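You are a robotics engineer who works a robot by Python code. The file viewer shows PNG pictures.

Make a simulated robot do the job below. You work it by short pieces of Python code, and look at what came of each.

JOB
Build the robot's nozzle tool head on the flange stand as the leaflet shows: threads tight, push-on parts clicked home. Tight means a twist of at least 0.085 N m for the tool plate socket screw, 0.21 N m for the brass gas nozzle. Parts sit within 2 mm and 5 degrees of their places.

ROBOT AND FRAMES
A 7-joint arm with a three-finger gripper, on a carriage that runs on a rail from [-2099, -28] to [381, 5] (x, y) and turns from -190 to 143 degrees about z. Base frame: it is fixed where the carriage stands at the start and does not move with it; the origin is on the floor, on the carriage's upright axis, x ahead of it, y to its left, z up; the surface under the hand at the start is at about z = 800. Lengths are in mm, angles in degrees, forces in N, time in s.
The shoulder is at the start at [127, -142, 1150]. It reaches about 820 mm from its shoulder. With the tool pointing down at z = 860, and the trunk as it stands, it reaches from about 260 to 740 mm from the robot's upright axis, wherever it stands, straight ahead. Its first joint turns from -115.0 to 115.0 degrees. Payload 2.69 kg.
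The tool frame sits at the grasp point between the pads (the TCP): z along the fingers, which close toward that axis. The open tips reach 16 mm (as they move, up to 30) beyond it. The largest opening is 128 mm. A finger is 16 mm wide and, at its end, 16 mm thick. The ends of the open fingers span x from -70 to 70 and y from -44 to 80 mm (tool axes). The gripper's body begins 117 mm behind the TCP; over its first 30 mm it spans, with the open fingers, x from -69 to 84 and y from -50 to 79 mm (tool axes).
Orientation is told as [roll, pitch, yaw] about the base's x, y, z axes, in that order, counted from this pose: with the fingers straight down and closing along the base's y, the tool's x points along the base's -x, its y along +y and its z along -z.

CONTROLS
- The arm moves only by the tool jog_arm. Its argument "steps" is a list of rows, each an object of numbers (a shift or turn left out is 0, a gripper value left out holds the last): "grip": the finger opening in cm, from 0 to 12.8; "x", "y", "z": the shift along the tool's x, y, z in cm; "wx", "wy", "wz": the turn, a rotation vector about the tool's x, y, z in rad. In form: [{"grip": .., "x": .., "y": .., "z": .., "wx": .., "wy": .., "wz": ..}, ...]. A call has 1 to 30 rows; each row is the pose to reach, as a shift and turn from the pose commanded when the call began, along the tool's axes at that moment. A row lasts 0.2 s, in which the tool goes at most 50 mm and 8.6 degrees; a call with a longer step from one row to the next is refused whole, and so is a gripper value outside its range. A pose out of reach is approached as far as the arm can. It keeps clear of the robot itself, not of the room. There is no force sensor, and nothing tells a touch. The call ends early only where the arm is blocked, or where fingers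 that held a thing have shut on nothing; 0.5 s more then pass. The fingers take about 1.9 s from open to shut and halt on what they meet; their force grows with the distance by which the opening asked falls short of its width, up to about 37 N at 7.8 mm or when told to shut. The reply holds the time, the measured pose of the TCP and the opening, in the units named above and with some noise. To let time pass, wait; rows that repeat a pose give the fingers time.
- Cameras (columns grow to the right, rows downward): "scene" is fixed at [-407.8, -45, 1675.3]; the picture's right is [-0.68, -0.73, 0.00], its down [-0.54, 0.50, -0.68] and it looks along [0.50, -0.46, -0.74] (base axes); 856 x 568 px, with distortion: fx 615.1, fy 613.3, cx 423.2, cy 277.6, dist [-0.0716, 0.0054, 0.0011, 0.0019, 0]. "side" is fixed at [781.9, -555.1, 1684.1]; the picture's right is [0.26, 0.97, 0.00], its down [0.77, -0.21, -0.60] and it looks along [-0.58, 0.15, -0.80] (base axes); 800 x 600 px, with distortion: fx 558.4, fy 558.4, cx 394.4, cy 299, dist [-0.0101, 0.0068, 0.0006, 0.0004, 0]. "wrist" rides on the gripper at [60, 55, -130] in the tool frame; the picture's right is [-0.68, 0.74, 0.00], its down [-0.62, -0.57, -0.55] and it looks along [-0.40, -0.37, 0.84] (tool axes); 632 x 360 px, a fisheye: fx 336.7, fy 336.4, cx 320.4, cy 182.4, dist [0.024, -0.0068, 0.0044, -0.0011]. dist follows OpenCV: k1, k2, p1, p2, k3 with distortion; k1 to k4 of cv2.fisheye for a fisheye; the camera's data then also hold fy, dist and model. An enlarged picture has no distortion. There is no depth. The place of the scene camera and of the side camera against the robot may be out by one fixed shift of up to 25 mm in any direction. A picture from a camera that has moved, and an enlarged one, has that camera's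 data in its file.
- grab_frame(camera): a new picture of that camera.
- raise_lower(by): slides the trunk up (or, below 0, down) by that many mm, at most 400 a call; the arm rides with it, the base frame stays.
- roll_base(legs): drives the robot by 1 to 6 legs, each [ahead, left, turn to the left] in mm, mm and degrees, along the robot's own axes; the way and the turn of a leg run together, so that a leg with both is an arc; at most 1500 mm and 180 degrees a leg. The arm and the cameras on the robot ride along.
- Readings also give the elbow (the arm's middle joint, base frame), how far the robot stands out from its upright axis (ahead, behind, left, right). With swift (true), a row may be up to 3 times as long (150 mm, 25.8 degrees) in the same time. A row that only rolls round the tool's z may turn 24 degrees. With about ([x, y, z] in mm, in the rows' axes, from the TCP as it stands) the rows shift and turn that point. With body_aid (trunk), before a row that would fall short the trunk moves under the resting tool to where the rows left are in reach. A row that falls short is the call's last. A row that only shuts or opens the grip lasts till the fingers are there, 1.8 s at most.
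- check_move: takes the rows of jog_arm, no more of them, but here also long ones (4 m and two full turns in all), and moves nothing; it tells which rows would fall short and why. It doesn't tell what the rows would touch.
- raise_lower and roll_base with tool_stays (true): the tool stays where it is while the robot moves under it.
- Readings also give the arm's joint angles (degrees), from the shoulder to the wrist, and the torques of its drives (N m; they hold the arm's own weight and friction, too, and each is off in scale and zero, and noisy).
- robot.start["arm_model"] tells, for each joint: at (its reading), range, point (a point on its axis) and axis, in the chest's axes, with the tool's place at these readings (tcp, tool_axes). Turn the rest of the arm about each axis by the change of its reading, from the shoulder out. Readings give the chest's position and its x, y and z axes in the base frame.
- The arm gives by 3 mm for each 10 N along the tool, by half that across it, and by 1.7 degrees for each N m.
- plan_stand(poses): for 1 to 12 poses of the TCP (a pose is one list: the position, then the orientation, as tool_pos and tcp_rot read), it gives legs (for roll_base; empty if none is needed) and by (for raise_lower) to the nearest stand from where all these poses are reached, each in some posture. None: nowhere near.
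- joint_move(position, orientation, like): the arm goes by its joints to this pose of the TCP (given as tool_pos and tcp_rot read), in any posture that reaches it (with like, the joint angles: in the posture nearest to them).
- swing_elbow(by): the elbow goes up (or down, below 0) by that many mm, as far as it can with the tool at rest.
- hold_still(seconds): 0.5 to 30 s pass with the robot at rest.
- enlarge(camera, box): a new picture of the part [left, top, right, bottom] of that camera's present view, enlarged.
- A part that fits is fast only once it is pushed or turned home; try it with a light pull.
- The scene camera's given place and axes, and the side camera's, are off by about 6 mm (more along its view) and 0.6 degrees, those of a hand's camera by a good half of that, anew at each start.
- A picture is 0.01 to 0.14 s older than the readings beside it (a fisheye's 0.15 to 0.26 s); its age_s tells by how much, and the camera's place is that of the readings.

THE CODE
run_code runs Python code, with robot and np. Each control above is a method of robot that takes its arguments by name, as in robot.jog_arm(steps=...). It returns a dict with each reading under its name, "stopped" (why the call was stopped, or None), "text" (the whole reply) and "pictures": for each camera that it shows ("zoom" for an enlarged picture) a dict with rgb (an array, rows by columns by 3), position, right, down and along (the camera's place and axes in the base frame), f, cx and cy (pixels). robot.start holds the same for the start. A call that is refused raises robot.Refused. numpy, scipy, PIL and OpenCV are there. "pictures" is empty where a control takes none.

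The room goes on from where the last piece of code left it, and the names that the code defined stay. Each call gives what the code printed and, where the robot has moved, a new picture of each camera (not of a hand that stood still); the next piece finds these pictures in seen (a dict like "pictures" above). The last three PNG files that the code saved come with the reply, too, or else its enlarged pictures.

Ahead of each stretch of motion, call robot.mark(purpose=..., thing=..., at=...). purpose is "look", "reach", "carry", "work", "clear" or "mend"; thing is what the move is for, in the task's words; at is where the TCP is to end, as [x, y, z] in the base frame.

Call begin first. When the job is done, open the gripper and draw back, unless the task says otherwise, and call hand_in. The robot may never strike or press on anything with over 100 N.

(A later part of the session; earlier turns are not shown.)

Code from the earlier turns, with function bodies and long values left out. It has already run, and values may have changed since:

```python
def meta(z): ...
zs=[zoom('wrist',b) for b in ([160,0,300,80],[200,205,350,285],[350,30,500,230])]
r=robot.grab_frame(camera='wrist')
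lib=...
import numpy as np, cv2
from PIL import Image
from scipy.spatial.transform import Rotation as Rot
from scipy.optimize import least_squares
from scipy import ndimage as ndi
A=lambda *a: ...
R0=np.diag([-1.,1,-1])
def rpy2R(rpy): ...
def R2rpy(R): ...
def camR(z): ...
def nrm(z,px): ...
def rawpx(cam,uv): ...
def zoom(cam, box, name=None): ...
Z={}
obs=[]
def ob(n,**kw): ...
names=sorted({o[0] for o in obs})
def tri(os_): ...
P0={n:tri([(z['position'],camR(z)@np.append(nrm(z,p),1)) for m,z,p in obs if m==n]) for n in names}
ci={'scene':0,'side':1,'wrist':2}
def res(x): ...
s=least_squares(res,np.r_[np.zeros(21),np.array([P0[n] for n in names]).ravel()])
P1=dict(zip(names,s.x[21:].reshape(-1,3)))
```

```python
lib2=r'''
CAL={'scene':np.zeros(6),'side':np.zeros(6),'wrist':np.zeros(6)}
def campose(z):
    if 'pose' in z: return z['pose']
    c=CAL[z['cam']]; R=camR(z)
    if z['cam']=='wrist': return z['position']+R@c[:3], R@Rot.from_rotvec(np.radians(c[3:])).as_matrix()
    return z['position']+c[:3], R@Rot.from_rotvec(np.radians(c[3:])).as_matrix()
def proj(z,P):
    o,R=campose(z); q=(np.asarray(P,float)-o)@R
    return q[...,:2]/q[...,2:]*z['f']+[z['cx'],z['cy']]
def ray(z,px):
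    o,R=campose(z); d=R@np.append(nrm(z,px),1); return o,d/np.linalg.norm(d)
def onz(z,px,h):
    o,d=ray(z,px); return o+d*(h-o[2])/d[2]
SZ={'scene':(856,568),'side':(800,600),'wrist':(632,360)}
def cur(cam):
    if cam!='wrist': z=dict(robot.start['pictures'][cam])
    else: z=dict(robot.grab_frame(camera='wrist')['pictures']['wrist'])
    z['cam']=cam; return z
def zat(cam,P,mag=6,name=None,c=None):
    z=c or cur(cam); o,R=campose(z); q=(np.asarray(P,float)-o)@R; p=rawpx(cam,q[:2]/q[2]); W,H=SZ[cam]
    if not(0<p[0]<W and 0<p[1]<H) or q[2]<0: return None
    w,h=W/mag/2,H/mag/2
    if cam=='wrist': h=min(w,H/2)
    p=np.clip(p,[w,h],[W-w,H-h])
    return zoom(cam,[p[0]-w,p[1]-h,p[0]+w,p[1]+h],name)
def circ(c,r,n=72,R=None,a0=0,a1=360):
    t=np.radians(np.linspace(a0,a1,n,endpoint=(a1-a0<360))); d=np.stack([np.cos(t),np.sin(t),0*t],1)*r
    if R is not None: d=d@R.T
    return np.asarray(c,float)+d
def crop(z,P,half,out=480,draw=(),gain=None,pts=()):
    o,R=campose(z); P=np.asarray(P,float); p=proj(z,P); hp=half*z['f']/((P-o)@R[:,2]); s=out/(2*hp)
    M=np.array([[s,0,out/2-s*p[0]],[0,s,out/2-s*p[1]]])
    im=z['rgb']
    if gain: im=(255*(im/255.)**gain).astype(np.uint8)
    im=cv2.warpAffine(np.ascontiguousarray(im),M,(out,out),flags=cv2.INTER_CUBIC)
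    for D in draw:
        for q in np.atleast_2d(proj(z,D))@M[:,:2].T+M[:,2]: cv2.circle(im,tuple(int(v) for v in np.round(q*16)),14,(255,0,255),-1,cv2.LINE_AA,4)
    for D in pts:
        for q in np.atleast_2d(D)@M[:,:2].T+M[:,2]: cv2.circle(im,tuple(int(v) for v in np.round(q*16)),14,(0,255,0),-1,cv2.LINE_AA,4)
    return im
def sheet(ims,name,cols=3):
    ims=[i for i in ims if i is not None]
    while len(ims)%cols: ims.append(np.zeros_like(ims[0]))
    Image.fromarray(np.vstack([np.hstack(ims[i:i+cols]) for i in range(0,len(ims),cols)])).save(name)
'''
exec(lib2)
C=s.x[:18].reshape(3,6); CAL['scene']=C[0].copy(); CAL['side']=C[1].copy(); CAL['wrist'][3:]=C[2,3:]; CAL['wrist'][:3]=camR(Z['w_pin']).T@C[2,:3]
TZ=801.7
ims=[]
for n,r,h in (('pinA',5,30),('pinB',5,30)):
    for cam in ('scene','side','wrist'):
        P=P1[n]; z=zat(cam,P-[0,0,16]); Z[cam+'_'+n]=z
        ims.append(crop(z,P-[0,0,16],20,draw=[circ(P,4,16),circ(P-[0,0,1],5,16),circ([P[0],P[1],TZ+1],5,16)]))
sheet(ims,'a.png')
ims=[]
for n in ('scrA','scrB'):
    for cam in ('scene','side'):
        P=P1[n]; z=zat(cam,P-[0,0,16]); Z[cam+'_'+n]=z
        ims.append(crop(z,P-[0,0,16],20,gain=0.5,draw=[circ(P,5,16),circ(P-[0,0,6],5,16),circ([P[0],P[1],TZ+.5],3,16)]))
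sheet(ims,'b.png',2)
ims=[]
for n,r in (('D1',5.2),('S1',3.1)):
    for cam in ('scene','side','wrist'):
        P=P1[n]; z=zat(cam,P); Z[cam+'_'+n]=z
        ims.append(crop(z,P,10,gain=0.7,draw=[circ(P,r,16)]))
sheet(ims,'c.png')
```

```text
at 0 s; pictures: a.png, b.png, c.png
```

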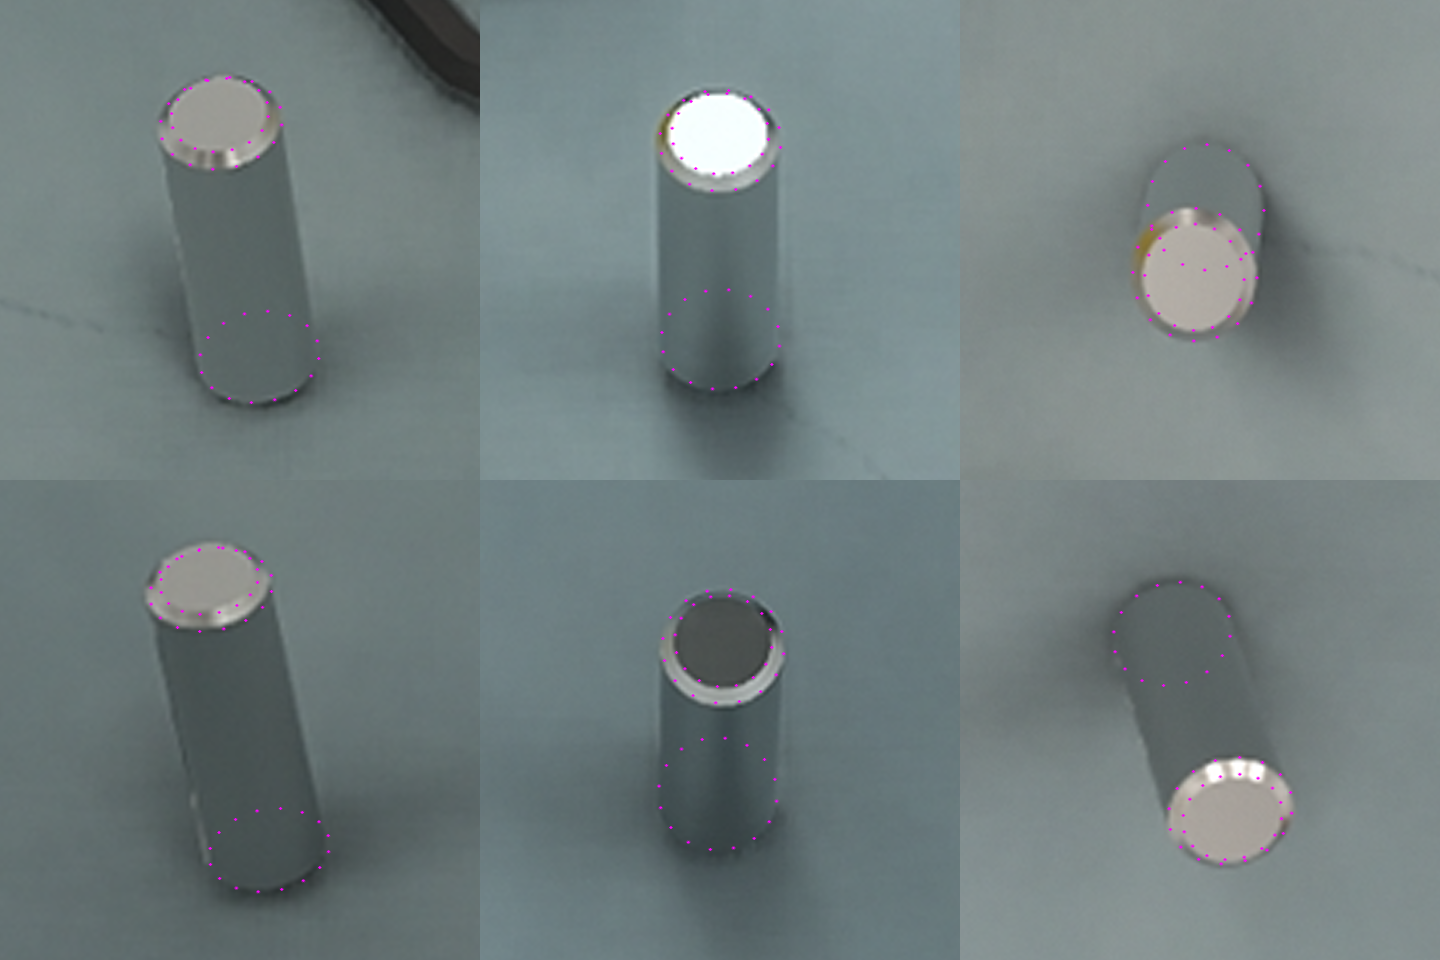

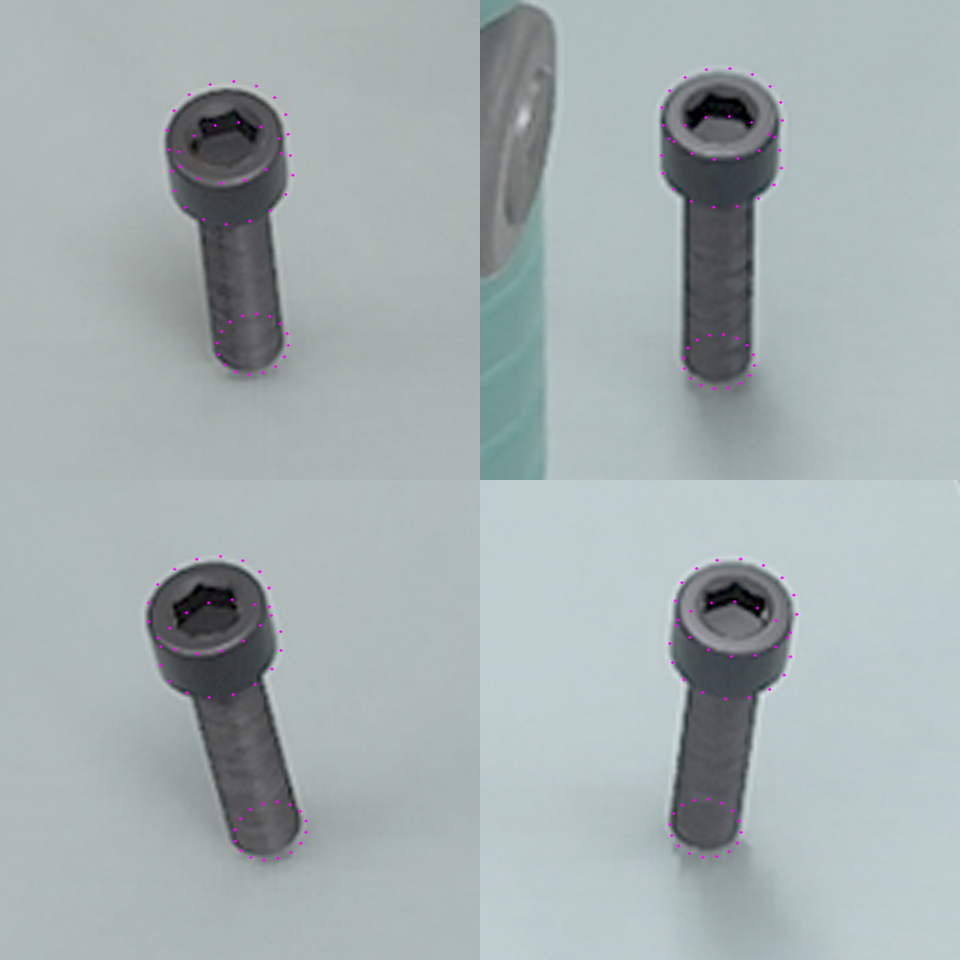

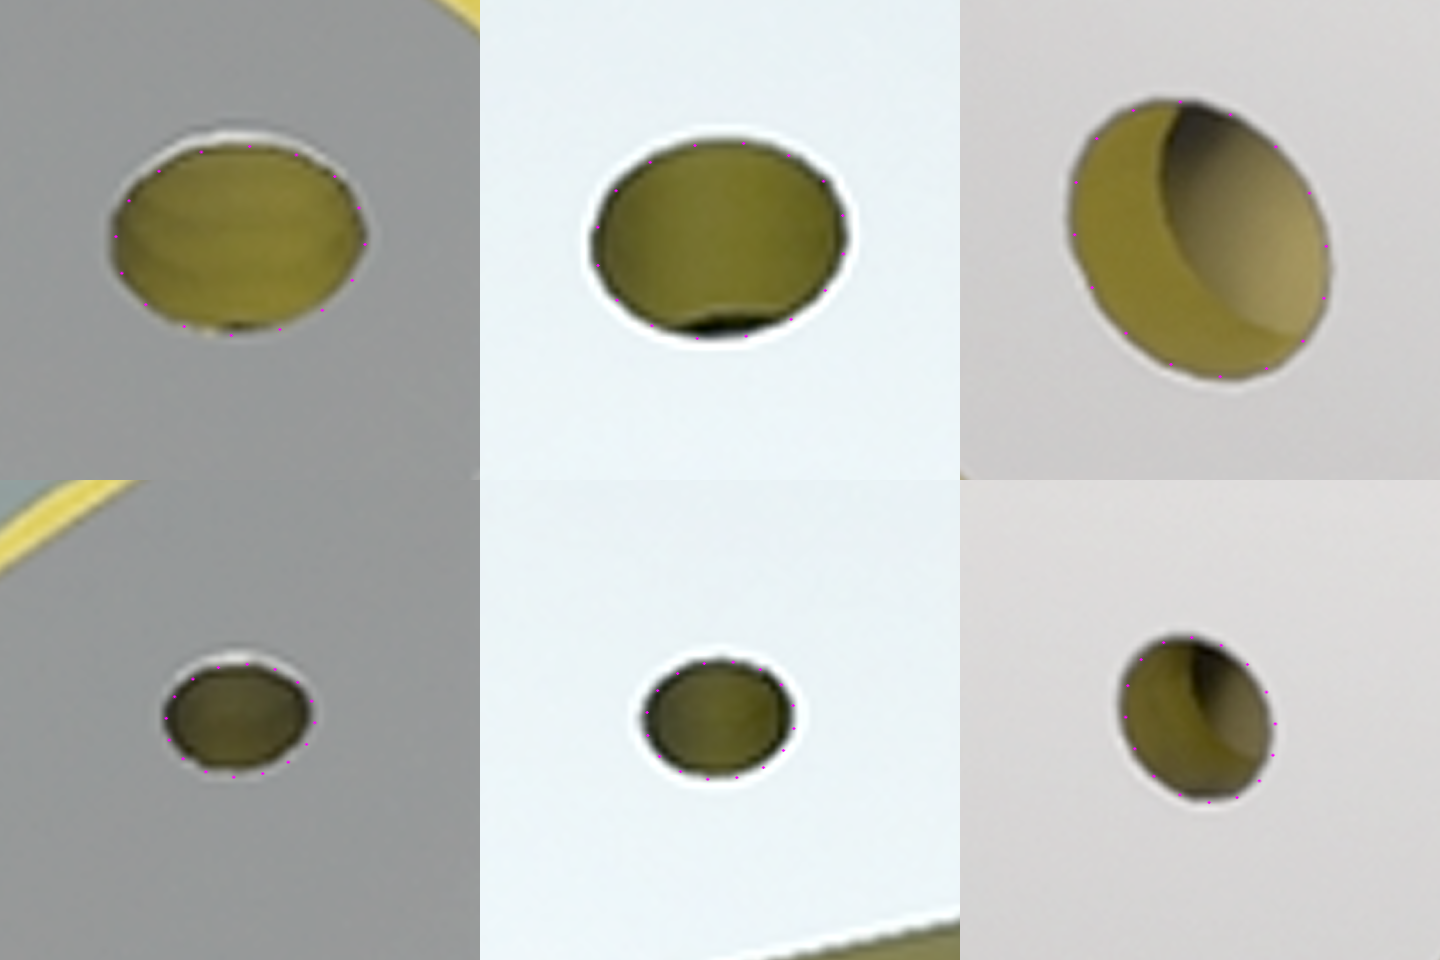

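```python
T0=A(255.7,-400.8,1108.9); Rt0=rpy2R([0,0,0])
ims=[]
for cam in ('scene','side','wrist'):
    for k,a in enumerate((90,210,330)):
        p=T0+Rt0@A(72*np.cos(np.radians(a)),72*np.sin(np.radians(a)),16)
        z=zat(cam,p+[0,0,8],mag=6 if cam!='wrist' else 5); Z['f0_%s_%d'%(cam,k)]=z
        ims.append(crop(z,p+[0,0,8],20,gain=.8,draw=[circ(p,8,24),circ(p+[0,0,16],8,24)]))
sheet(ims,'a.png')
```

```text
at 0 s; pictures: a.png
```

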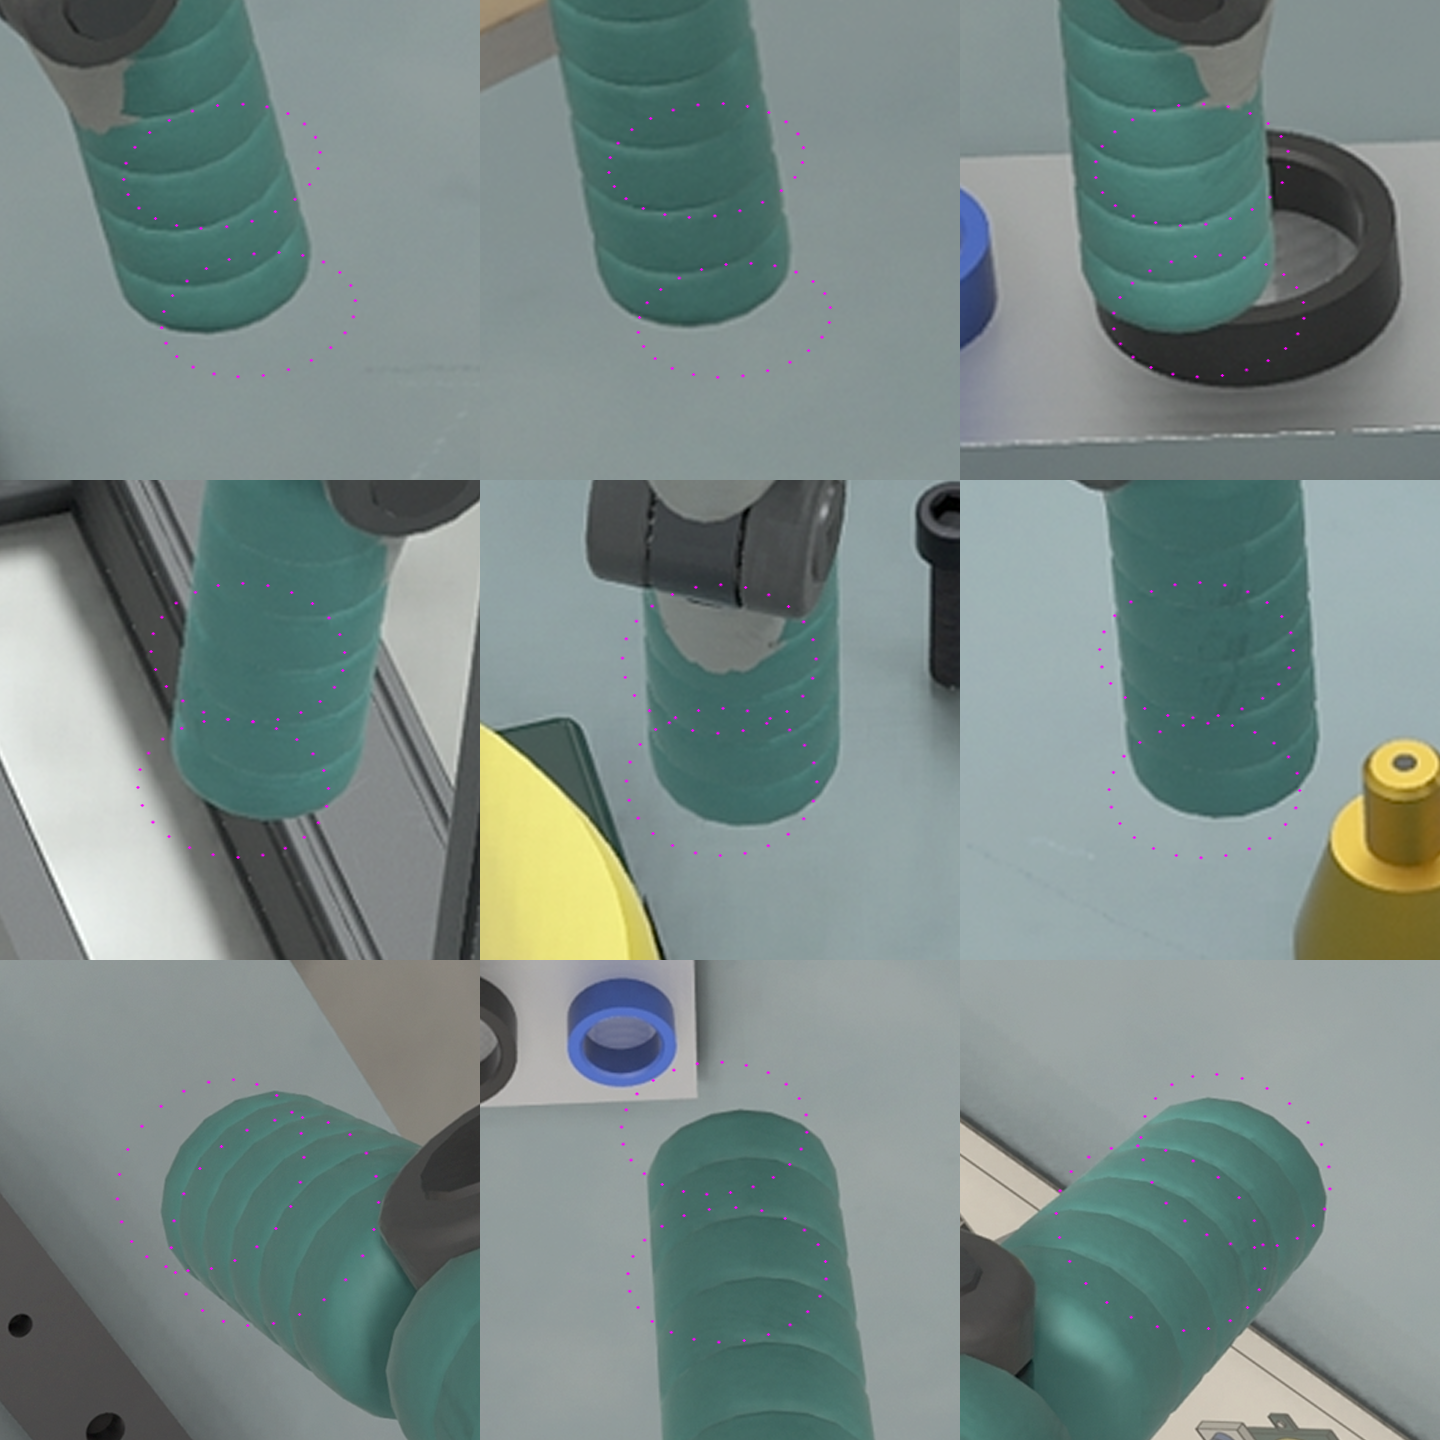

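```python
lib3=r'''
def _lab(z,sig):
    k='_l%g'%sig
    if k not in z:
        im=(z['rgb'].astype(np.float32)/255.)**0.8
        z[k]=cv2.GaussianBlur(im,(0,0),sig)
    return z[k]
def samp(im,p):
    return np.stack([ndi.map_coordinates(im[...,c],[p[...,1],p[...,0]],order=1,mode='nearest') for c in range(im.shape[2])],-1)
def edges(z,p,n,w,sig=0.8,feat=None,sign=0,thr=0.004):
    # p: predicted points, n: unit normals (px); search +-w px for the strongest edge
    t=np.arange(-w-1,w+1.01,0.25); S=samp(_lab(z,sig),p[:,None]+t[None,:,None]*n[:,None])
    if feat is not None: S=feat(S)[...,None]
    G=(S[:,4:]-S[:,:-4]); g=np.linalg.norm(G,axis=2) if not sign else sign*G.sum(2); tt=t[2:-2]
    i=np.argmax(g*np.exp(-0.5*(tt/(1.5*w))**2),1); ok=(i>0)&(i<len(tt)-1); i=np.clip(i,1,len(tt)-2); j=np.arange(len(p))
    a,b,c=g[j,i-1],g[j,i],g[j,i+1]; d=np.clip(0.5*(a-c)/np.minimum(a-2*b+c,-1e-9),-1,1)
    e=p+(tt[i]+0.25*d)[:,None]*n; H,W=z['rgb'].shape[:2]
    ok&=(b>thr)&(e[:,0]>2)&(e[:,0]<W-3)&(e[:,1]>2)&(e[:,1]<H-3)
    return e,ok,b
def backp(z,px,c,R=None):
    o,Rc=campose(z); d=np.c_[nrm(z,px),np.ones(len(px))]@Rc.T; nz=A(0,0,1) if R is None else R[:,2]
    X=o+d*(((c-o)@nz)/(d@nz))[:,None]-c
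    return (X if R is None else X@R)[:,:2]
def fitcirc(z,c,r,w=0.8,R=None,a0=0,a1=360,fixr=False,mask=None,**kw):
    c=np.array(c,float); o,Rc=campose(z); sc=z['f']/((c-o)@Rc[:,2])
    for it in range(3):
        p=proj(z,circ(c,r,90,R,a0,a1)); tg=proj(z,circ(c,r,90,R,a0+.5,a1+.5))-p; n=np.c_[tg[:,1],-tg[:,0]]; n/=np.linalg.norm(n,axis=1)[:,None]
        n*=np.sign(((p-proj(z,c))*n).sum(1))[:,None]
        e,ok,b=edges(z,p,n,max(1.5,w*sc*(1,.5,.35)[it]),**kw)
        if mask is not None: ok&=mask(e)
        e=e[ok]
        if len(e)<12: return None
        q=backp(z,e,c,R)
        s=least_squares(lambda x:np.linalg.norm(q-x[:2],axis=1)-(r if fixr else x[2]),[0,0,r],loss='cauchy',f_scale=(1.,.5,.4)[it]/sc)
        dc=A(s.x[0],s.x[1],0); c=c+(dc if R is None else R@dc); r=r if fixr else s.x[2]
    inl=np.abs(s.fun)*sc<0.8
    return dict(c=c,r=r,px=proj(z,c),e=e,inl=inl.sum()/90,rms=np.sqrt(np.mean(s.fun[inl]**2)) if inl.any() else 9)
def teal(S): return (S[...,1]-S[...,0])/(S.sum(-1)+.05)*3
def revolve(prof,n=48): return np.vstack([circ([0,0,h],r,n) for r,h in prof])
def fingerpts(r=8,f=3,L=22,n=48):
    # tool axes: end at z=0, body toward -z
    return revolve([(r-f+f*np.sin(a),-f+f*np.cos(a)) for a in np.linspace(0,np.pi/2,7)]+[(r,-L)],n)
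def hull(z,X,step=4):
    p=proj(z,X); idx=cv2.convexHull(p.astype(np.float32),returnPoints=False)[:,0]; h=p[idx]; X=X[idx]
    d=np.roll(h,-1,0)-h; L=np.linalg.norm(d,axis=1); cs=np.r_[0,np.cumsum(L)]; s=np.arange(0,cs[-1],step); i=np.searchsorted(cs,s,'right')-1; u=((s-cs[i])/L[i])[:,None]
    q=h[i]+u*d[i]; n=np.c_[d[i,1],-d[i,0]]/L[i][:,None]; n*=np.sign(((q-h.mean(0))*n).sum(1))[:,None]
    return q,n,X[i]+u*(np.roll(X,-1,0)-X)[i]
'''
exec(lib3)
RAD={'S1':3.1,'S2':3.1,'D1':5.3,'D2':5.3,'rack0':5.3,'rack1':5.3,'rack2':3.3,'rack3':3.3,'sp0':3.6,'sp1':5.6,'sp2':5.6,'sp3':3.6,'pl0':3.6,'pl1':5.6,'pl2':5.6,'pl3':3.6}
OBS=[]; ims=[]
for n,r in RAD.items():
    line=n
    for cam in ('scene','side','wrist'):
        z=zat(cam,P1[n]); z['stop']=0; f=fitcirc(z,P1[n],r)
        line+='  | %s r%.2f i%.2f'%(f['c'][:2]-P1[n][:2],f['r'],f['inl']); OBS.append(dict(n=n,cam=cam,stop=0,uv=nrm(z,f['px']),f=z['f'],sd=0.3))
    print(line)
FO=[]
for cam in ('scene','side','wrist'):
    for k,a in enumerate((90,210,330)):
        z=Z['f0_%s_%d'%(cam,k)]; off=A(1,2.3,1.5); ff=3
        for it in range(3):
            p=T0+off+Rt0@A(72*np.cos(np.radians(a)),72*np.sin(np.radians(a)),16)
            X=p+fingerpts(8,ff)@Rt0.T; q,nn,X3=hull(z,X); o,Rc=campose(z); sc=z['f']/((p-o)@Rc[:,2])
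            m=X3[:,2]<p[2]+17
            e,ok,b=edges(z,q[m],nn[m],sc*(1.5,.8,.5)[it],feat=teal,sign=-1); e=e[ok]; nn=nn[m][ok]
            s_=least_squares(lambda x:np.r_[(e*nn).sum(1)-(proj(z,X+x)@nn.T).max(0),x*1],np.zeros(3),loss='soft_l1'); off=off+s_.x
        FO.append(dict(cam=cam,stop=0,k=k,uv=nrm(z,e),nn=nn,f=z['f']))
        ims.append(crop(z,p+[0,0,8],20,gain=.8,pts=[e]))
sheet(ims,'a.png')
```

```text
S1  | [ 0.26 -0.02] r2.98 i1.00  | [-0.14 -0.07] r3.13 i1.00  | [-0.18 -0.12] r3.11 i1.00
Traceback (most recent call last):
  File "code12", line 56, in <module>
    z=zat(cam,P1[n]); z['stop']=0; f=fitcirc(z,P1[n],r)
                      ~^^^^^^^^
TypeError: 'NoneType' object does not support item assignment
at 0 s; pictures: 072_zoom.png, 073_zoom.png, 074_zoom.png
```

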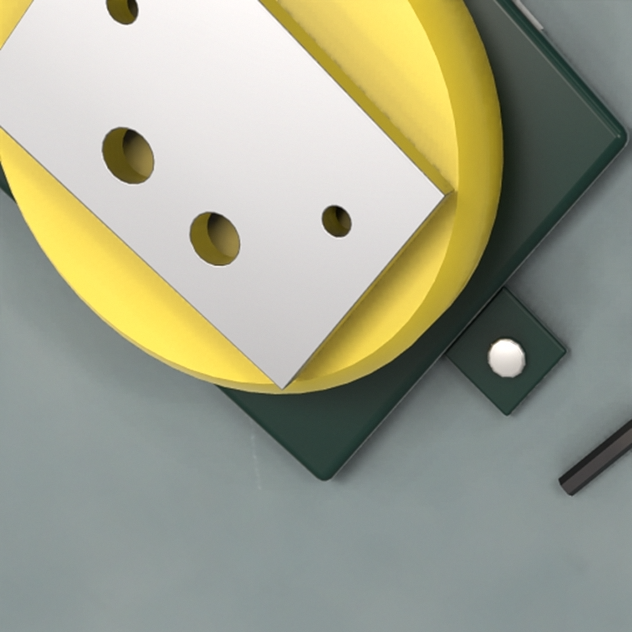

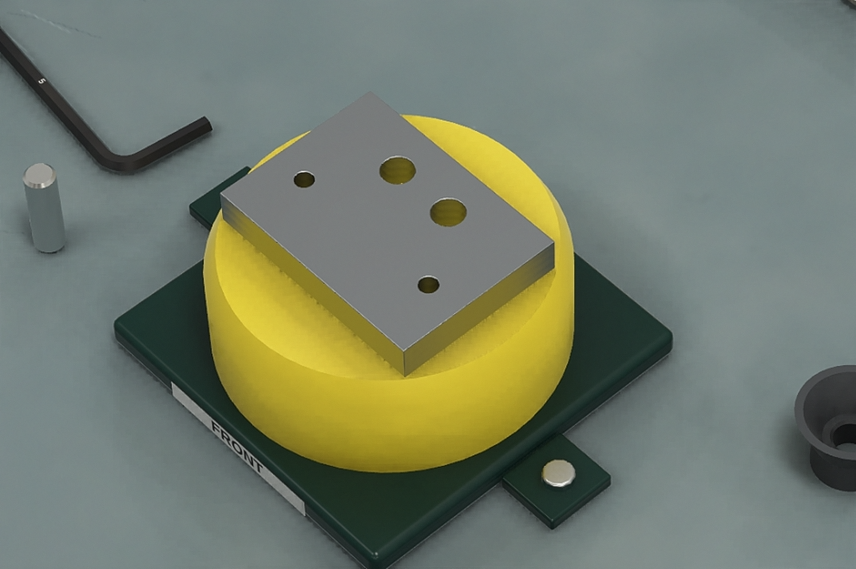

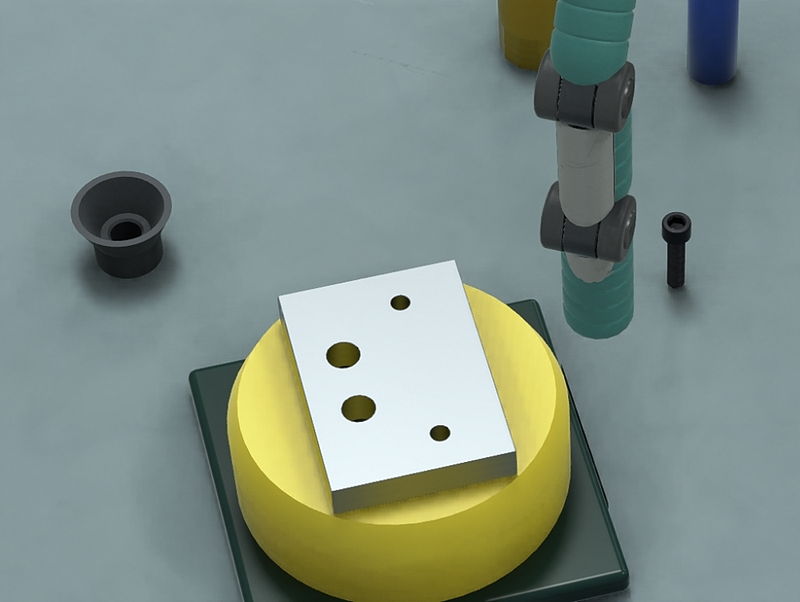

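```python
OBS=[]; ims=[]
for n,r in RAD.items():
    line=n
    for cam in ('scene','side','wrist'):
        z=zat(cam,P1[n])
        if z is None: continue
        z['stop']=0; f=fitcirc(z,P1[n],r)
        line+='  | %s r%.2f i%.2f'%(f['c'][:2]-P1[n][:2],f['r'],f['inl']); OBS.append(dict(n=n,cam=cam,stop=0,uv=nrm(z,f['px']),f=z['f'],sd=0.3))
    print(line)
FO=[]
for cam in ('scene','side','wrist'):
    for k,a in enumerate((90,210,330)):
        z=Z['f0_%s_%d'%(cam,k)]; off=A(1,2.3,1.5); ff=3
        for it in range(3):
            p=T0+off+Rt0@A(72*np.cos(np.radians(a)),72*np.sin(np.radians(a)),16)
            X=p+fingerpts(8,ff)@Rt0.T; q,nn,X3=hull(z,X); o,Rc=campose(z); sc=z['f']/((p-o)@Rc[:,2])
            m=X3[:,2]<p[2]+17
            e,ok,b=edges(z,q[m],nn[m],sc*(1.5,.8,.5)[it],feat=teal,sign=-1); e=e[ok]; nn=nn[m][ok]
            s_=least_squares(lambda x:np.r_[(e*nn).sum(1)-(proj(z,X+x)@nn.T).max(0),x*1],np.zeros(3),loss='soft_l1'); off=off+s_.x
        FO.append(dict(cam=cam,stop=0,k=k,uv=nrm(z,e),nn=nn,f=z['f']))
        ims.append(crop(z,p+[0,0,8],20,gain=.8,pts=[e]))
sheet(ims,'a.png')
```

```text
S1  | [ 0.26 -0.02] r2.98 i1.00  | [-0.14 -0.07] r3.13 i1.00  | [-0.18 -0.12] r3.11 i1.00
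S2  | [ 0.24 -0.06] r3.00 i1.00  | [-0.04 -0.13] r3.07 i1.00
D1  | [ 0.22 -0.02] r5.22 i1.00  | [-0.15 -0.03] r5.31 i1.00  | [-0.01 -0.05] r5.36 i1.00
D2  | [ 0.24 -0.1 ] r5.25 i0.99  | [-0.   -0.22] r5.32 i1.00  | [-0.1  -0.17] r5.34 i1.00
rack0  | [0.12 0.12] r5.21 i1.00  | [-0.19 -0.1 ] r5.29 i1.00  | [-0.11 -0.07] r5.24 i1.00
rack1  | [0.1  0.09] r5.23 i1.00  | [-0.11 -0.22] r5.28 i1.00  | [ 0.01 -0.16] r5.25 i1.00
rack2  | [0.01 0.15] r3.13 i1.00  | [-0.24 -0.03] r3.17 i1.00  | [-0.08 -0.03] r3.14 i1.00
rack3  | [0.2  0.13] r3.14 i1.00  | [-0.17 -0.14] r3.19 i1.00  | [-0.21 -0.09] r3.15 i1.00
sp0  | [0.06 0.05] r3.51 i0.99  | [-0.08 -0.07] r3.66 i1.00  | [-0.16 -0.21] r3.50 i0.99
sp1  | [0.1  0.09] r5.53 i1.00  | [-0.06 -0.05] r5.66 i1.00  | [-0.33 -0.23] r5.50 i1.00
sp2  | [0.33 0.03] r5.51 i0.99  | [ 0.06 -0.05] r5.67 i1.00  | [-0.02 -0.19] r5.51 i1.00
sp3  | [0.24 0.1 ] r3.52 i1.00  | [-0.07 -0.01] r3.65 i1.00  | [-0.12 -0.21] r3.51 i1.00
pl0  | [ 0.69 -0.13] r3.38 i1.00  | [-0.09 -0.16] r3.46 i1.00  | [-0.12 -0.07] r3.37 i1.00
pl1  | [ 0.58 -0.08] r5.40 i1.00  | [-0.15 -0.12] r5.46 i1.00  | [-0.02 -0.05] r5.40 i1.00
pl2  | [ 0.5  -0.09] r5.39 i0.98  | [-0.16 -0.08] r5.46 i1.00  | [-0.04  0.04] r5.38 i1.00
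pl3  | [ 0.58 -0.09] r3.38 i1.00  | [-0.06 -0.09] r3.46 i1.00  | [-0.07 -0.03] r3.36 i1.00
at 0 s; pictures: a.png
```

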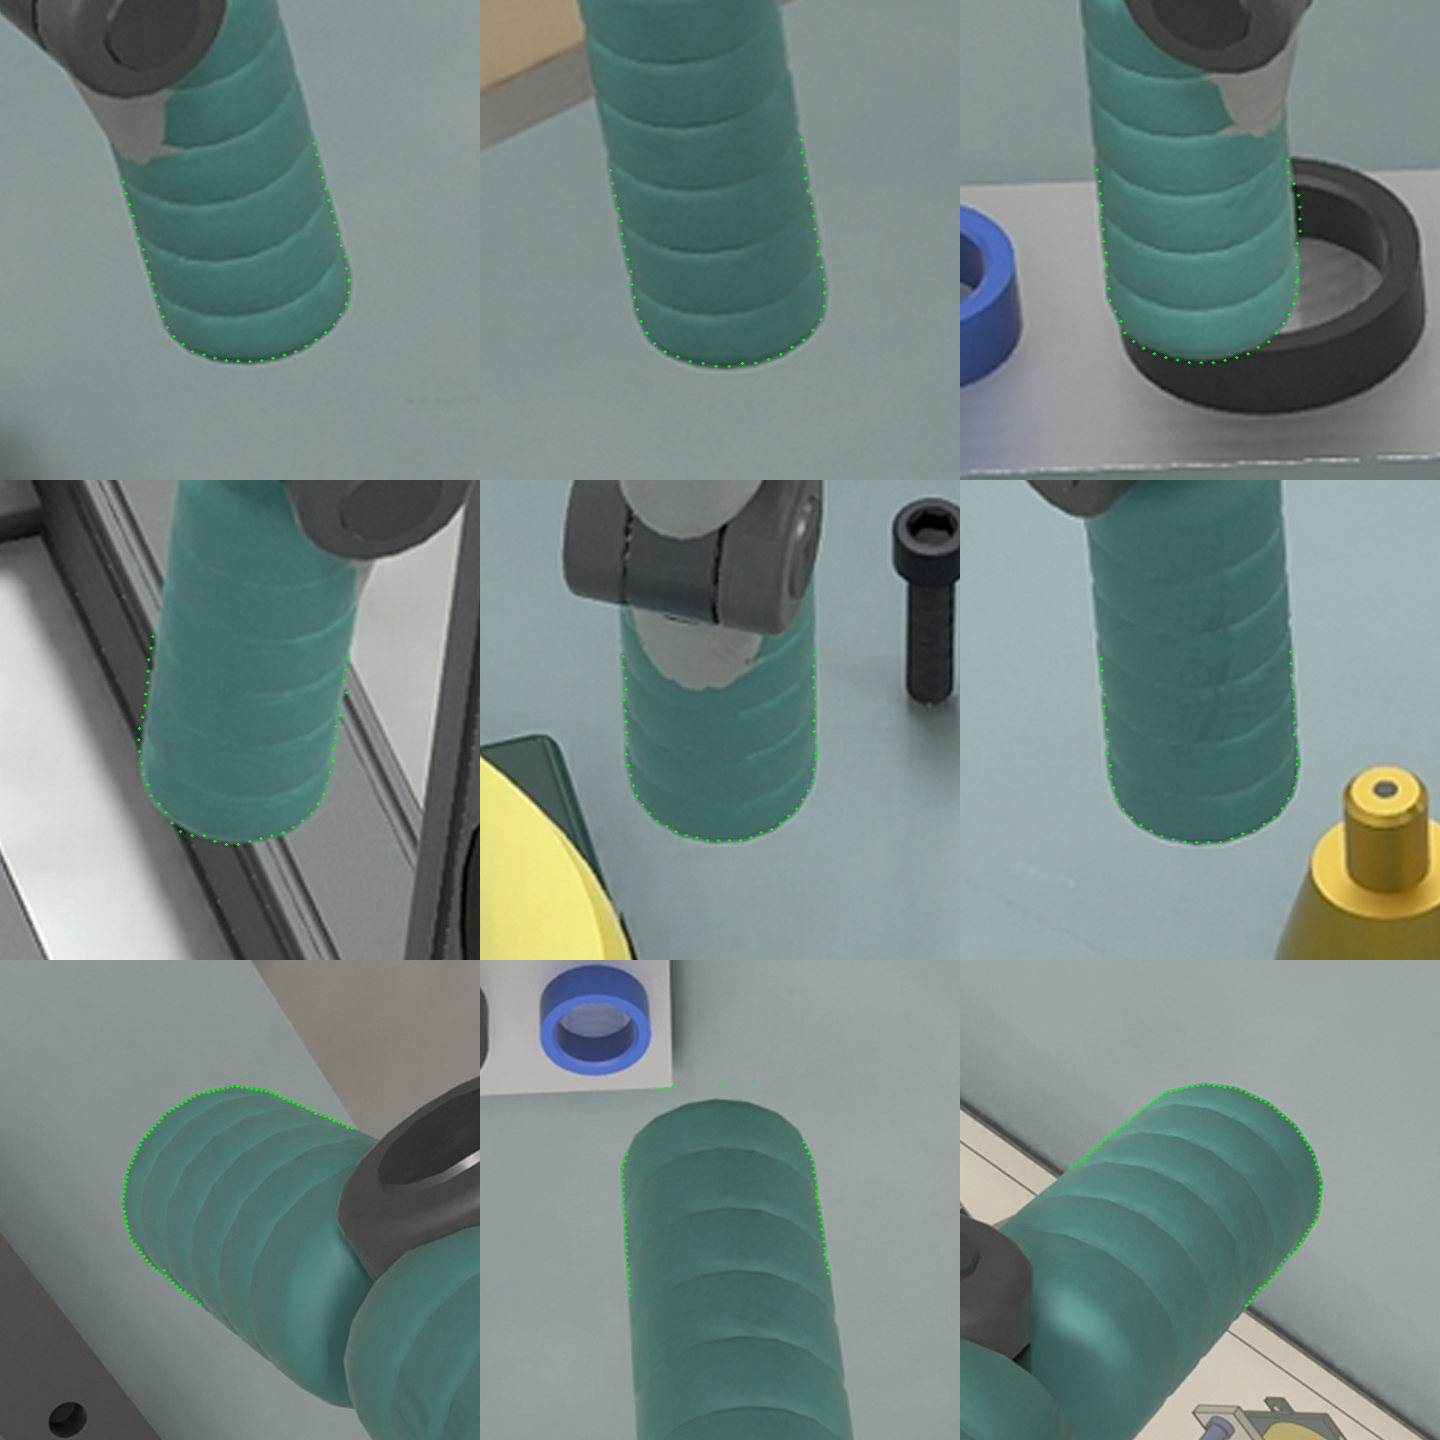

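```python
lib4=r'''
rv=lambda d: Rot.from_rotvec(np.radians(d)).as_matrix()
MP=A(60,55,-130); MR=R0.T@camR(robot.start['pictures']['wrist'])
FIX={c:(robot.start['pictures'][c]['position'].copy(),camR(robot.start['pictures'][c])) for c in ('scene','side')}
def toolpose(x): return x[:3], rpy2R(x[3:])
def cpose(cam,xc,xs=None):
    if cam!='wrist': return FIX[cam][0]+xc[:3], FIX[cam][1]@rv(xc[3:])
    p,R=toolpose(xs); return p+R@(MP+xc[:3]), R@MR@rv(xc[3:])
def campose(z):
    return cpose(z['cam'],X[z['cam']],X['st%d'%z['stop']] if z['cam']=='wrist' else None)
def zoom(cam, box, name=None):
    r=robot.enlarge(camera=cam, box=[int(round(b)) for b in box]); z=r['pictures']['zoom']; z['cam']=cam; z['stop']=len(STOPS)-1
    if name: Image.fromarray(z['rgb']).save(name)
    return z
def cur(cam): return dict(cam=cam,stop=len(STOPS)-1)
def uvof(pose,P):
    q=(P-pose[0])@pose[1]; return q[...,:2]/q[...,2:]
FA=np.radians([90,210,330])
def fingerX(xs,xf,sh,k,L=22):
    p,R=toolpose(xs); return p+(fingerpts(sh[0],sh[1],L,36)+[xf[0]*np.cos(FA[k]),xf[0]*np.sin(FA[k]),xf[1]])@R.T
def solve(blocks,free,iters=8,verbose=False):
    free=[k for k in dict.fromkeys(free)]; off={}; n=0
    for k in free: off[k]=n; n+=len(X[k])
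    blocks=[b for b in blocks if any(k in off for k in b[0])]
    for it in range(iters):
        H=np.eye(n)*1e-6; g=np.zeros(n)
        for keys,fn,rob in blocks:
            a=[X[k] for k in keys]; r=np.atleast_1d(fn(*a)); J=[]; idx=[]
            for i,k in enumerate(keys):
                if k not in off: continue
                for j in range(len(a[i])):
                    b=list(a); b[i]=a[i].copy(); b[i][j]+=1e-3; J.append((np.atleast_1d(fn(*b))-r)/1e-3); idx.append(off[k]+j)
            J=np.array(J).T; w=1/(1+(r/rob)**2) if rob else np.ones(len(r))
            H[np.ix_(idx,idx)]+=J.T@(J*w[:,None]); g[idx]+=J.T@(w*r)
        d=-np.linalg.solve(H,g)
        for k in free: X[k]=X[k]+d[off[k]:off[k]+len(X[k])]
        if np.abs(d).max()<2e-3: break
    sd=np.sqrt(np.diag(np.linalg.inv(H)))
    return {k:sd[off[k]:off[k]+len(X[k])] for k in free}
def ptblock(o):
    cam=o['cam']; s=o['f']/o['sd']
    if cam=='wrist': return ([cam,'st%d'%o['stop'],o['n']],lambda xc,xs,P:(uvof(cpose(cam,xc,xs),P)-o['uv'])*s,3)
    return ([cam,o['n']],lambda xc,P:(uvof(cpose(cam,xc),P)-o['uv'])*s,3)
def fblock(o):
    cam=o['cam']; sd=(1.2 if cam!='wrist' else 2.5)*np.sqrt(max(len(o['uv']),20)/20)
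    def fn(xc,xs,xf,sh):
        return ((o['uv']*o['nn']).sum(1)-(uvof(cpose(cam,xc,xs),fingerX(xs,xf,sh,o['k']))@o['nn'].T).max(0))*o['f']/sd
    return ([cam,'st%d'%o['stop'],'fi%d'%o['stop'],'shape'],fn,0.6)
def prior(k,m,s): 
    m=np.array(m,float); s=np.array(s,float); return ([k],lambda x:(x-m)/s,0)
GROUPS=[['S1','S2','D1','D2'],['rack0','rack1','rack2','rack3'],['sp0','sp1','sp2','sp3'],['pl0','pl1','pl2','pl3']]
def ext(op): return 30-LF*(1-np.sqrt(1-((op/2+8-RH)/LF)**2))
LF,RH=70.,30.
def allblocks():
    B=[ptblock(o) for o in OBS]+[fblock(o) for o in FO]
    B+=[prior('scene',np.zeros(6),[15]*3+[.5]*3),prior('side',np.zeros(6),[15]*3+[.5]*3),prior('wrist',np.zeros(6),[3]*3+[.35]*3),prior('shape',[8,3],[.3,1.5])]
    for i,s in enumerate(STOPS):
        B.append(prior('st%d'%i,s['read'],[.4]*3+[.08]*3)); B.append(prior('fi%d'%i,[s['op']/2+8,ext(s['op'])],[1,.3 if i==0 else 3]))
    for g in GROUPS:
        for a in g[1:]:
            if a in X and g[0] in X: B.append(([g[0],a],lambda p,q:(p[2]-q[2])/0.03,0))
    return B
def addstop(r,w=None):
    w=w or robot.grab_frame(camera='wrist')['pictures']['wrist']
    Rw=camR(w)@MR.T; pw=w['position']-Rw@MP; a=np.r_[r['tool_pos'],r['tcp_rot']]; b=np.r_[pw,R2rpy(Rw)]; b[5]=a[5]+(b[5]-a[5]+180)%360-180
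    i=len(STOPS); STOPS.append(dict(read=(a+b)/2,a=a,b=b,op=r['opening'],r={k:v for k,v in r.items() if k!='pictures'}))
    X['st%d'%i]=(a+b)/2; X['fi%d'%i]=A(r['opening']/2+8,ext(r['opening'])); return i
def seefinger(cam,k,z=None,w0=1.5,zmax=17,add=True):
    st=len(STOPS)-1; Xf=fingerX(X['st%d'%st],X['fi%d'%st],X['shape'],k); p=Xf[:36].mean(0)
    z=z or zat(cam,p+[0,0,8])
    if z is None: return None
    off=np.zeros(3); o,Rc=campose(z); sc=z['f']/((p-o)@Rc[:,2])
    others=[cv2.convexHull(proj(z,fingerX(X['st%d'%st],X['fi%d'%st],X['shape']+[1.0,0],j,70)).astype(np.float32)) for j in range(3) if j!=k]
    for it in range(3):
        q,nn,X3=hull(z,Xf+off,4 if cam!='wrist' else 8); m=(X3[:,2]<p[2]+zmax)&np.array([all(cv2.pointPolygonTest(h,(float(a),float(b)),False)<0 for h in others) for a,b in q])
        if m.sum()<8: return None
        e,ok,b=edges(z,q[m],nn[m],sc*(w0,.8,.5)[it],feat=lambda S:S[...,1]-S[...,0],sign=-1,thr=0.008); e=e[ok]; nn=nn[m][ok]
        if len(e)<8: return None
        s_=least_squares(lambda x:np.r_[(e*nn).sum(1)-(proj(z,Xf+off+x)@nn.T).max(0),x*1],np.zeros(3),loss='soft_l1'); off=off+s_.x
    if add: FO.append(dict(cam=cam,stop=st,k=k,uv=nrm(z,e),nn=nn,f=z['f']))
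    return crop(z,p+[0,0,8],20,out=320,gain=.8,pts=[e])
def report():
    for cam in ('scene','side','wrist'):
        rr=[np.linalg.norm(b[1](*[X[k] for k in b[0]]))*o['sd'] for o in OBS if o['cam']==cam for b in [ptblock(o)]]
        print(cam,X[cam],'px rms %.2f max %.2f'%(np.sqrt(np.mean(np.square(rr))),max(rr)))
'''
exec(lib4)
STOPS=[]; X={'scene':CAL['scene'].copy(),'side':CAL['side'].copy(),'wrist':np.r_[0,0,0,CAL['wrist'][3:]],'shape':A(8,3)}
addstop(robot.start,robot.start['pictures']['wrist']); print(STOPS[0]['a'],STOPS[0]['b'])
for z in Z.values(): z['stop']=0
for n in P1: X[n]=P1[n].copy()
for n,z,p in obs:
    if n not in RAD: OBS.append(dict(n=n,cam=z['cam'],stop=0,uv=nrm(z,p-0.5),f=z['f'],sd=1.0,hand=True))
sd=solve(allblocks(),list(X))
FO=[]; ims=[seefinger(cam,k) for cam in ('scene','side','wrist') for k in range(3)]
sd=solve(allblocks(),list(X)); report(); sheet(ims,'a.png')
for k in X: print(k,X[k],sd[k])
print([round(float(np.sqrt(np.mean(b[1](*[X[k] for k in b[0]])**2))),2) for b in map(fblock,FO)])
```

```text
[ 255.2 -400.9 1108.9    0.1    0.1    0.1] [ 256.3 -400.5 1108.4    0.     0.     0. ]
scene [ 4.06  9.23 -5.67  0.01  0.15 -0.22] px rms 0.38 max 1.44
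side [ 8.83  3.32 -3.44  0.1   0.26 -0.21] px rms 0.24 max 0.56
wrist [ 1.29 -0.95  3.56 -0.17  0.11  0.09] px rms 0.40 max 1.04
scene [ 4.06  9.23 -5.67  0.01  0.15 -0.22] [5.32 3.16 4.67 0.06 0.07 0.07]
side [ 8.83  3.32 -3.44  0.1   0.26 -0.21] [4.32 1.65 4.71 0.06 0.07 0.08]
wrist [ 1.29 -0.95  3.56 -0.17  0.11  0.09] [0.52 0.46 1.21 0.06 0.06 0.03]
shape [7.95 2.64] [0.07 0.6 ]
st0 [ 255.74 -400.71 1108.66    0.05    0.01    0.05] [0.4  0.4  0.4  0.07 0.06 0.08]
fi0 [72.67 16.07] [0.58 0.3 ]
D1 [ 146.9  -472.52  857.14] [0.99 0.78 2.03]
D2 [ 124.73 -472.83  857.13] [1.14 0.79 2.03]
S1 [ 162.71 -450.13  857.14] [0.87 0.66 2.03]
S2 [ 108.32 -450.83  857.14] [1.26 0.68 2.03]
blk [-242.24 -500.58  849.85] [4.01 1.22 2.19]
blue [ -20.82 -311.26  855.04] [2.28 1.01 2.14]
c1 [ 175.88 -486.91  857.03] [0.81 0.89 2.06]
c2 [ 175.45 -429.05  857.25] [0.81 0.59 2.06]
c3 [  95.12 -430.12  856.82] [1.37 0.63 2.07]
c4 [  95.7  -487.88  856.86] [1.37 0.91 2.07]
noz [ -48.7  -368.96  849.06] [2.49 0.79 2.18]
pinA [ 238.39 -406.9   829.49] [0.52 0.56 2.27]
pinB [ 431.12 -438.32  829.09] [1.52 0.72 2.3 ]
pl0 [ 459.38 -676.62  808.9 ] [1.74 2.29 2.43]
pl1 [ 432.1  -674.99  808.9 ] [1.54 2.27 2.43]
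pl2 [ 418.03 -692.13  808.9 ] [1.45 2.4  2.43]
pl3 [ 424.92 -718.61  808.89] [1.51 2.61 2.43]
rack0 [ 446.52 -353.47  814.04] [1.6  0.72 2.36]
rack1 [ 406.24 -354.03  814.04] [1.3  0.69 2.36]
rack2 [ 365.91 -354.58  814.04] [1.01 0.67 2.36]
rack3 [ 325.58 -355.14  814.04] [0.74 0.66 2.36]
ring [-325.74 -549.53  803.82] [4.67 1.59 2.55]
scrA [  74.16 -350.27  829.82] [1.55 0.76 2.28]
scrB [ 217.17 -289.81  829.35] [0.71 1.08 2.31]
sp0 [ 584.82 -362.92  805.89] [2.67 0.79 2.43]
sp1 [ 600.61 -385.26  805.88] [2.8  0.75 2.43]
sp2 [ 593.63 -406.25  805.89] [2.74 0.74 2.43]
sp3 [ 567.42 -414.42  805.9 ] [2.54 0.72 2.43]
wcap [-193.75 -678.38  821.06] [3.65 2.39 2.41]
[0.26, 0.19, 0.24, 0.24, 0.17, 0.22, 0.34, 0.11, 0.23]
at 0 s; pictures: a.png
```

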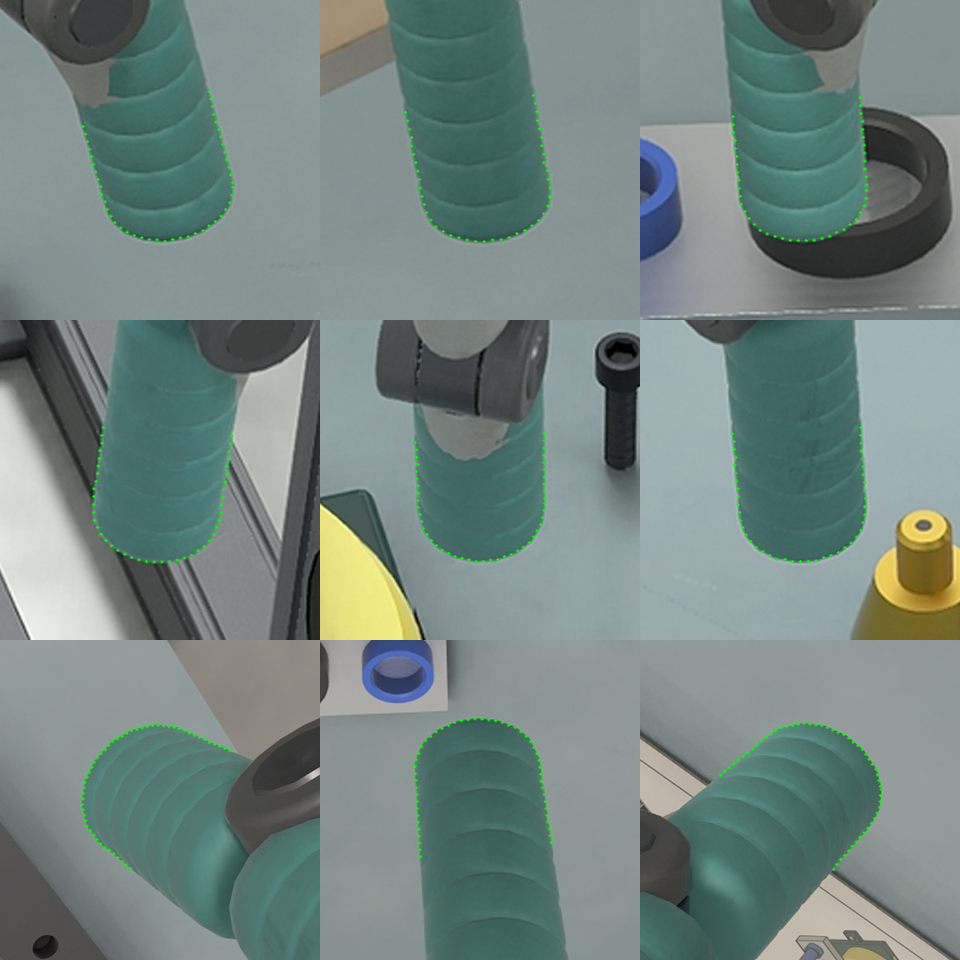

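```python
SCALE=[(['S1','S2'],lambda p,q:(np.linalg.norm(p-q)-54)/0.1,0)]
sd=solve(allblocks()+SCALE,list(X)); report()
for k in ('pinA','pinB','D1','D2','S1','S2','sp0','pl0','fi0'): print(k,X[k])
poses={'pinA':[238,-407,845,0,0,-25],'pinB':[430,-438,845,0,0,-25],'stand':[137,-460,900,0,0,-25],'spacer':[585,-390,830,0,0,-18],'plate':[437,-693,828,0,0,-129],'scrA':[75,-350,850,0,0,0],'scrB':[217,-290,850,0,0,0],'ring':[-323,-548,830,0,0,-60],'wcap':[-191,-676,835,0,0,-60]}
for k,p in poses.items(): print(k, robot.plan_stand(poses=[p])['text'])
print(robot.plan_stand(poses=[poses[k] for k in ('pinA','pinB','stand','spacer','plate','scrA','scrB')])['text'])
print(robot.plan_stand(poses=list(poses.values()))['text'])
def rawray(cam,px):
    s=least_squares(lambda uv:rawpx(cam,uv)-px,[0,0]); o,R=campose(cur(cam)); return o,R@np.append(s.x,1)
for a,b in (((460,88),(111,339)),((405,227),(263,400)),((658,187),(110,146)),((576,342),(232,229))):
    print(tri([rawray('scene',A(*a)),rawray('side',A(*b))]))
```

```text
scene [ 8.39  6.86 -9.42  0.01  0.15 -0.22] px rms 0.37 max 1.44
side [ 5.31  4.33 -7.25  0.1   0.26 -0.21] px rms 0.24 max 0.56
wrist [ 0.89 -1.31  4.45 -0.17  0.11  0.09] px rms 0.40 max 1.04
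pinA [ 238.5  -406.86  831.25]
pinB [ 429.96 -438.08  830.86]
D1 [ 147.61 -472.06  858.72]
D2 [ 125.59 -472.36  858.72]
S1 [ 163.31 -449.81  858.73]
S2 [ 109.3  -450.51  858.73]
sp0 [ 582.65 -363.17  807.81]
pl0 [ 458.04 -674.82  810.8 ]
fi0 [72.19 16.06]
pinA legs: []
by: 0.0
pinB legs: []
by: 0.0
stand legs: []
by: 0.0
spacer legs: [[137.2, 1.8, 0.0]]
by: 0.0
plate legs: [[362.2, 4.7, 0.0], [0.0, 0.0, -30.0]]
by: 0.0
scrA legs: []
by: 0.0
scrB legs: []
by: 0.0
ring legs: [[-285.2, -3.7, 0.0]]
by: 0.0
wcap legs: [[-209.2, -2.7, 0.0], [0.0, 0.0, -30.0]]
by: 0.0
legs: [[362.2, 4.7, 0.0], [0.0, 0.0, -30.0]]
by: 0.0
legs: None
by: None
[ 315.06 -801.49 1063.89]
[ 309.38 -651.66  803.67]
[-101.25 -820.79 1062.27]
[-113.64 -669.67  805.74]
at 0 s; pictures: scene, wrist, side
```

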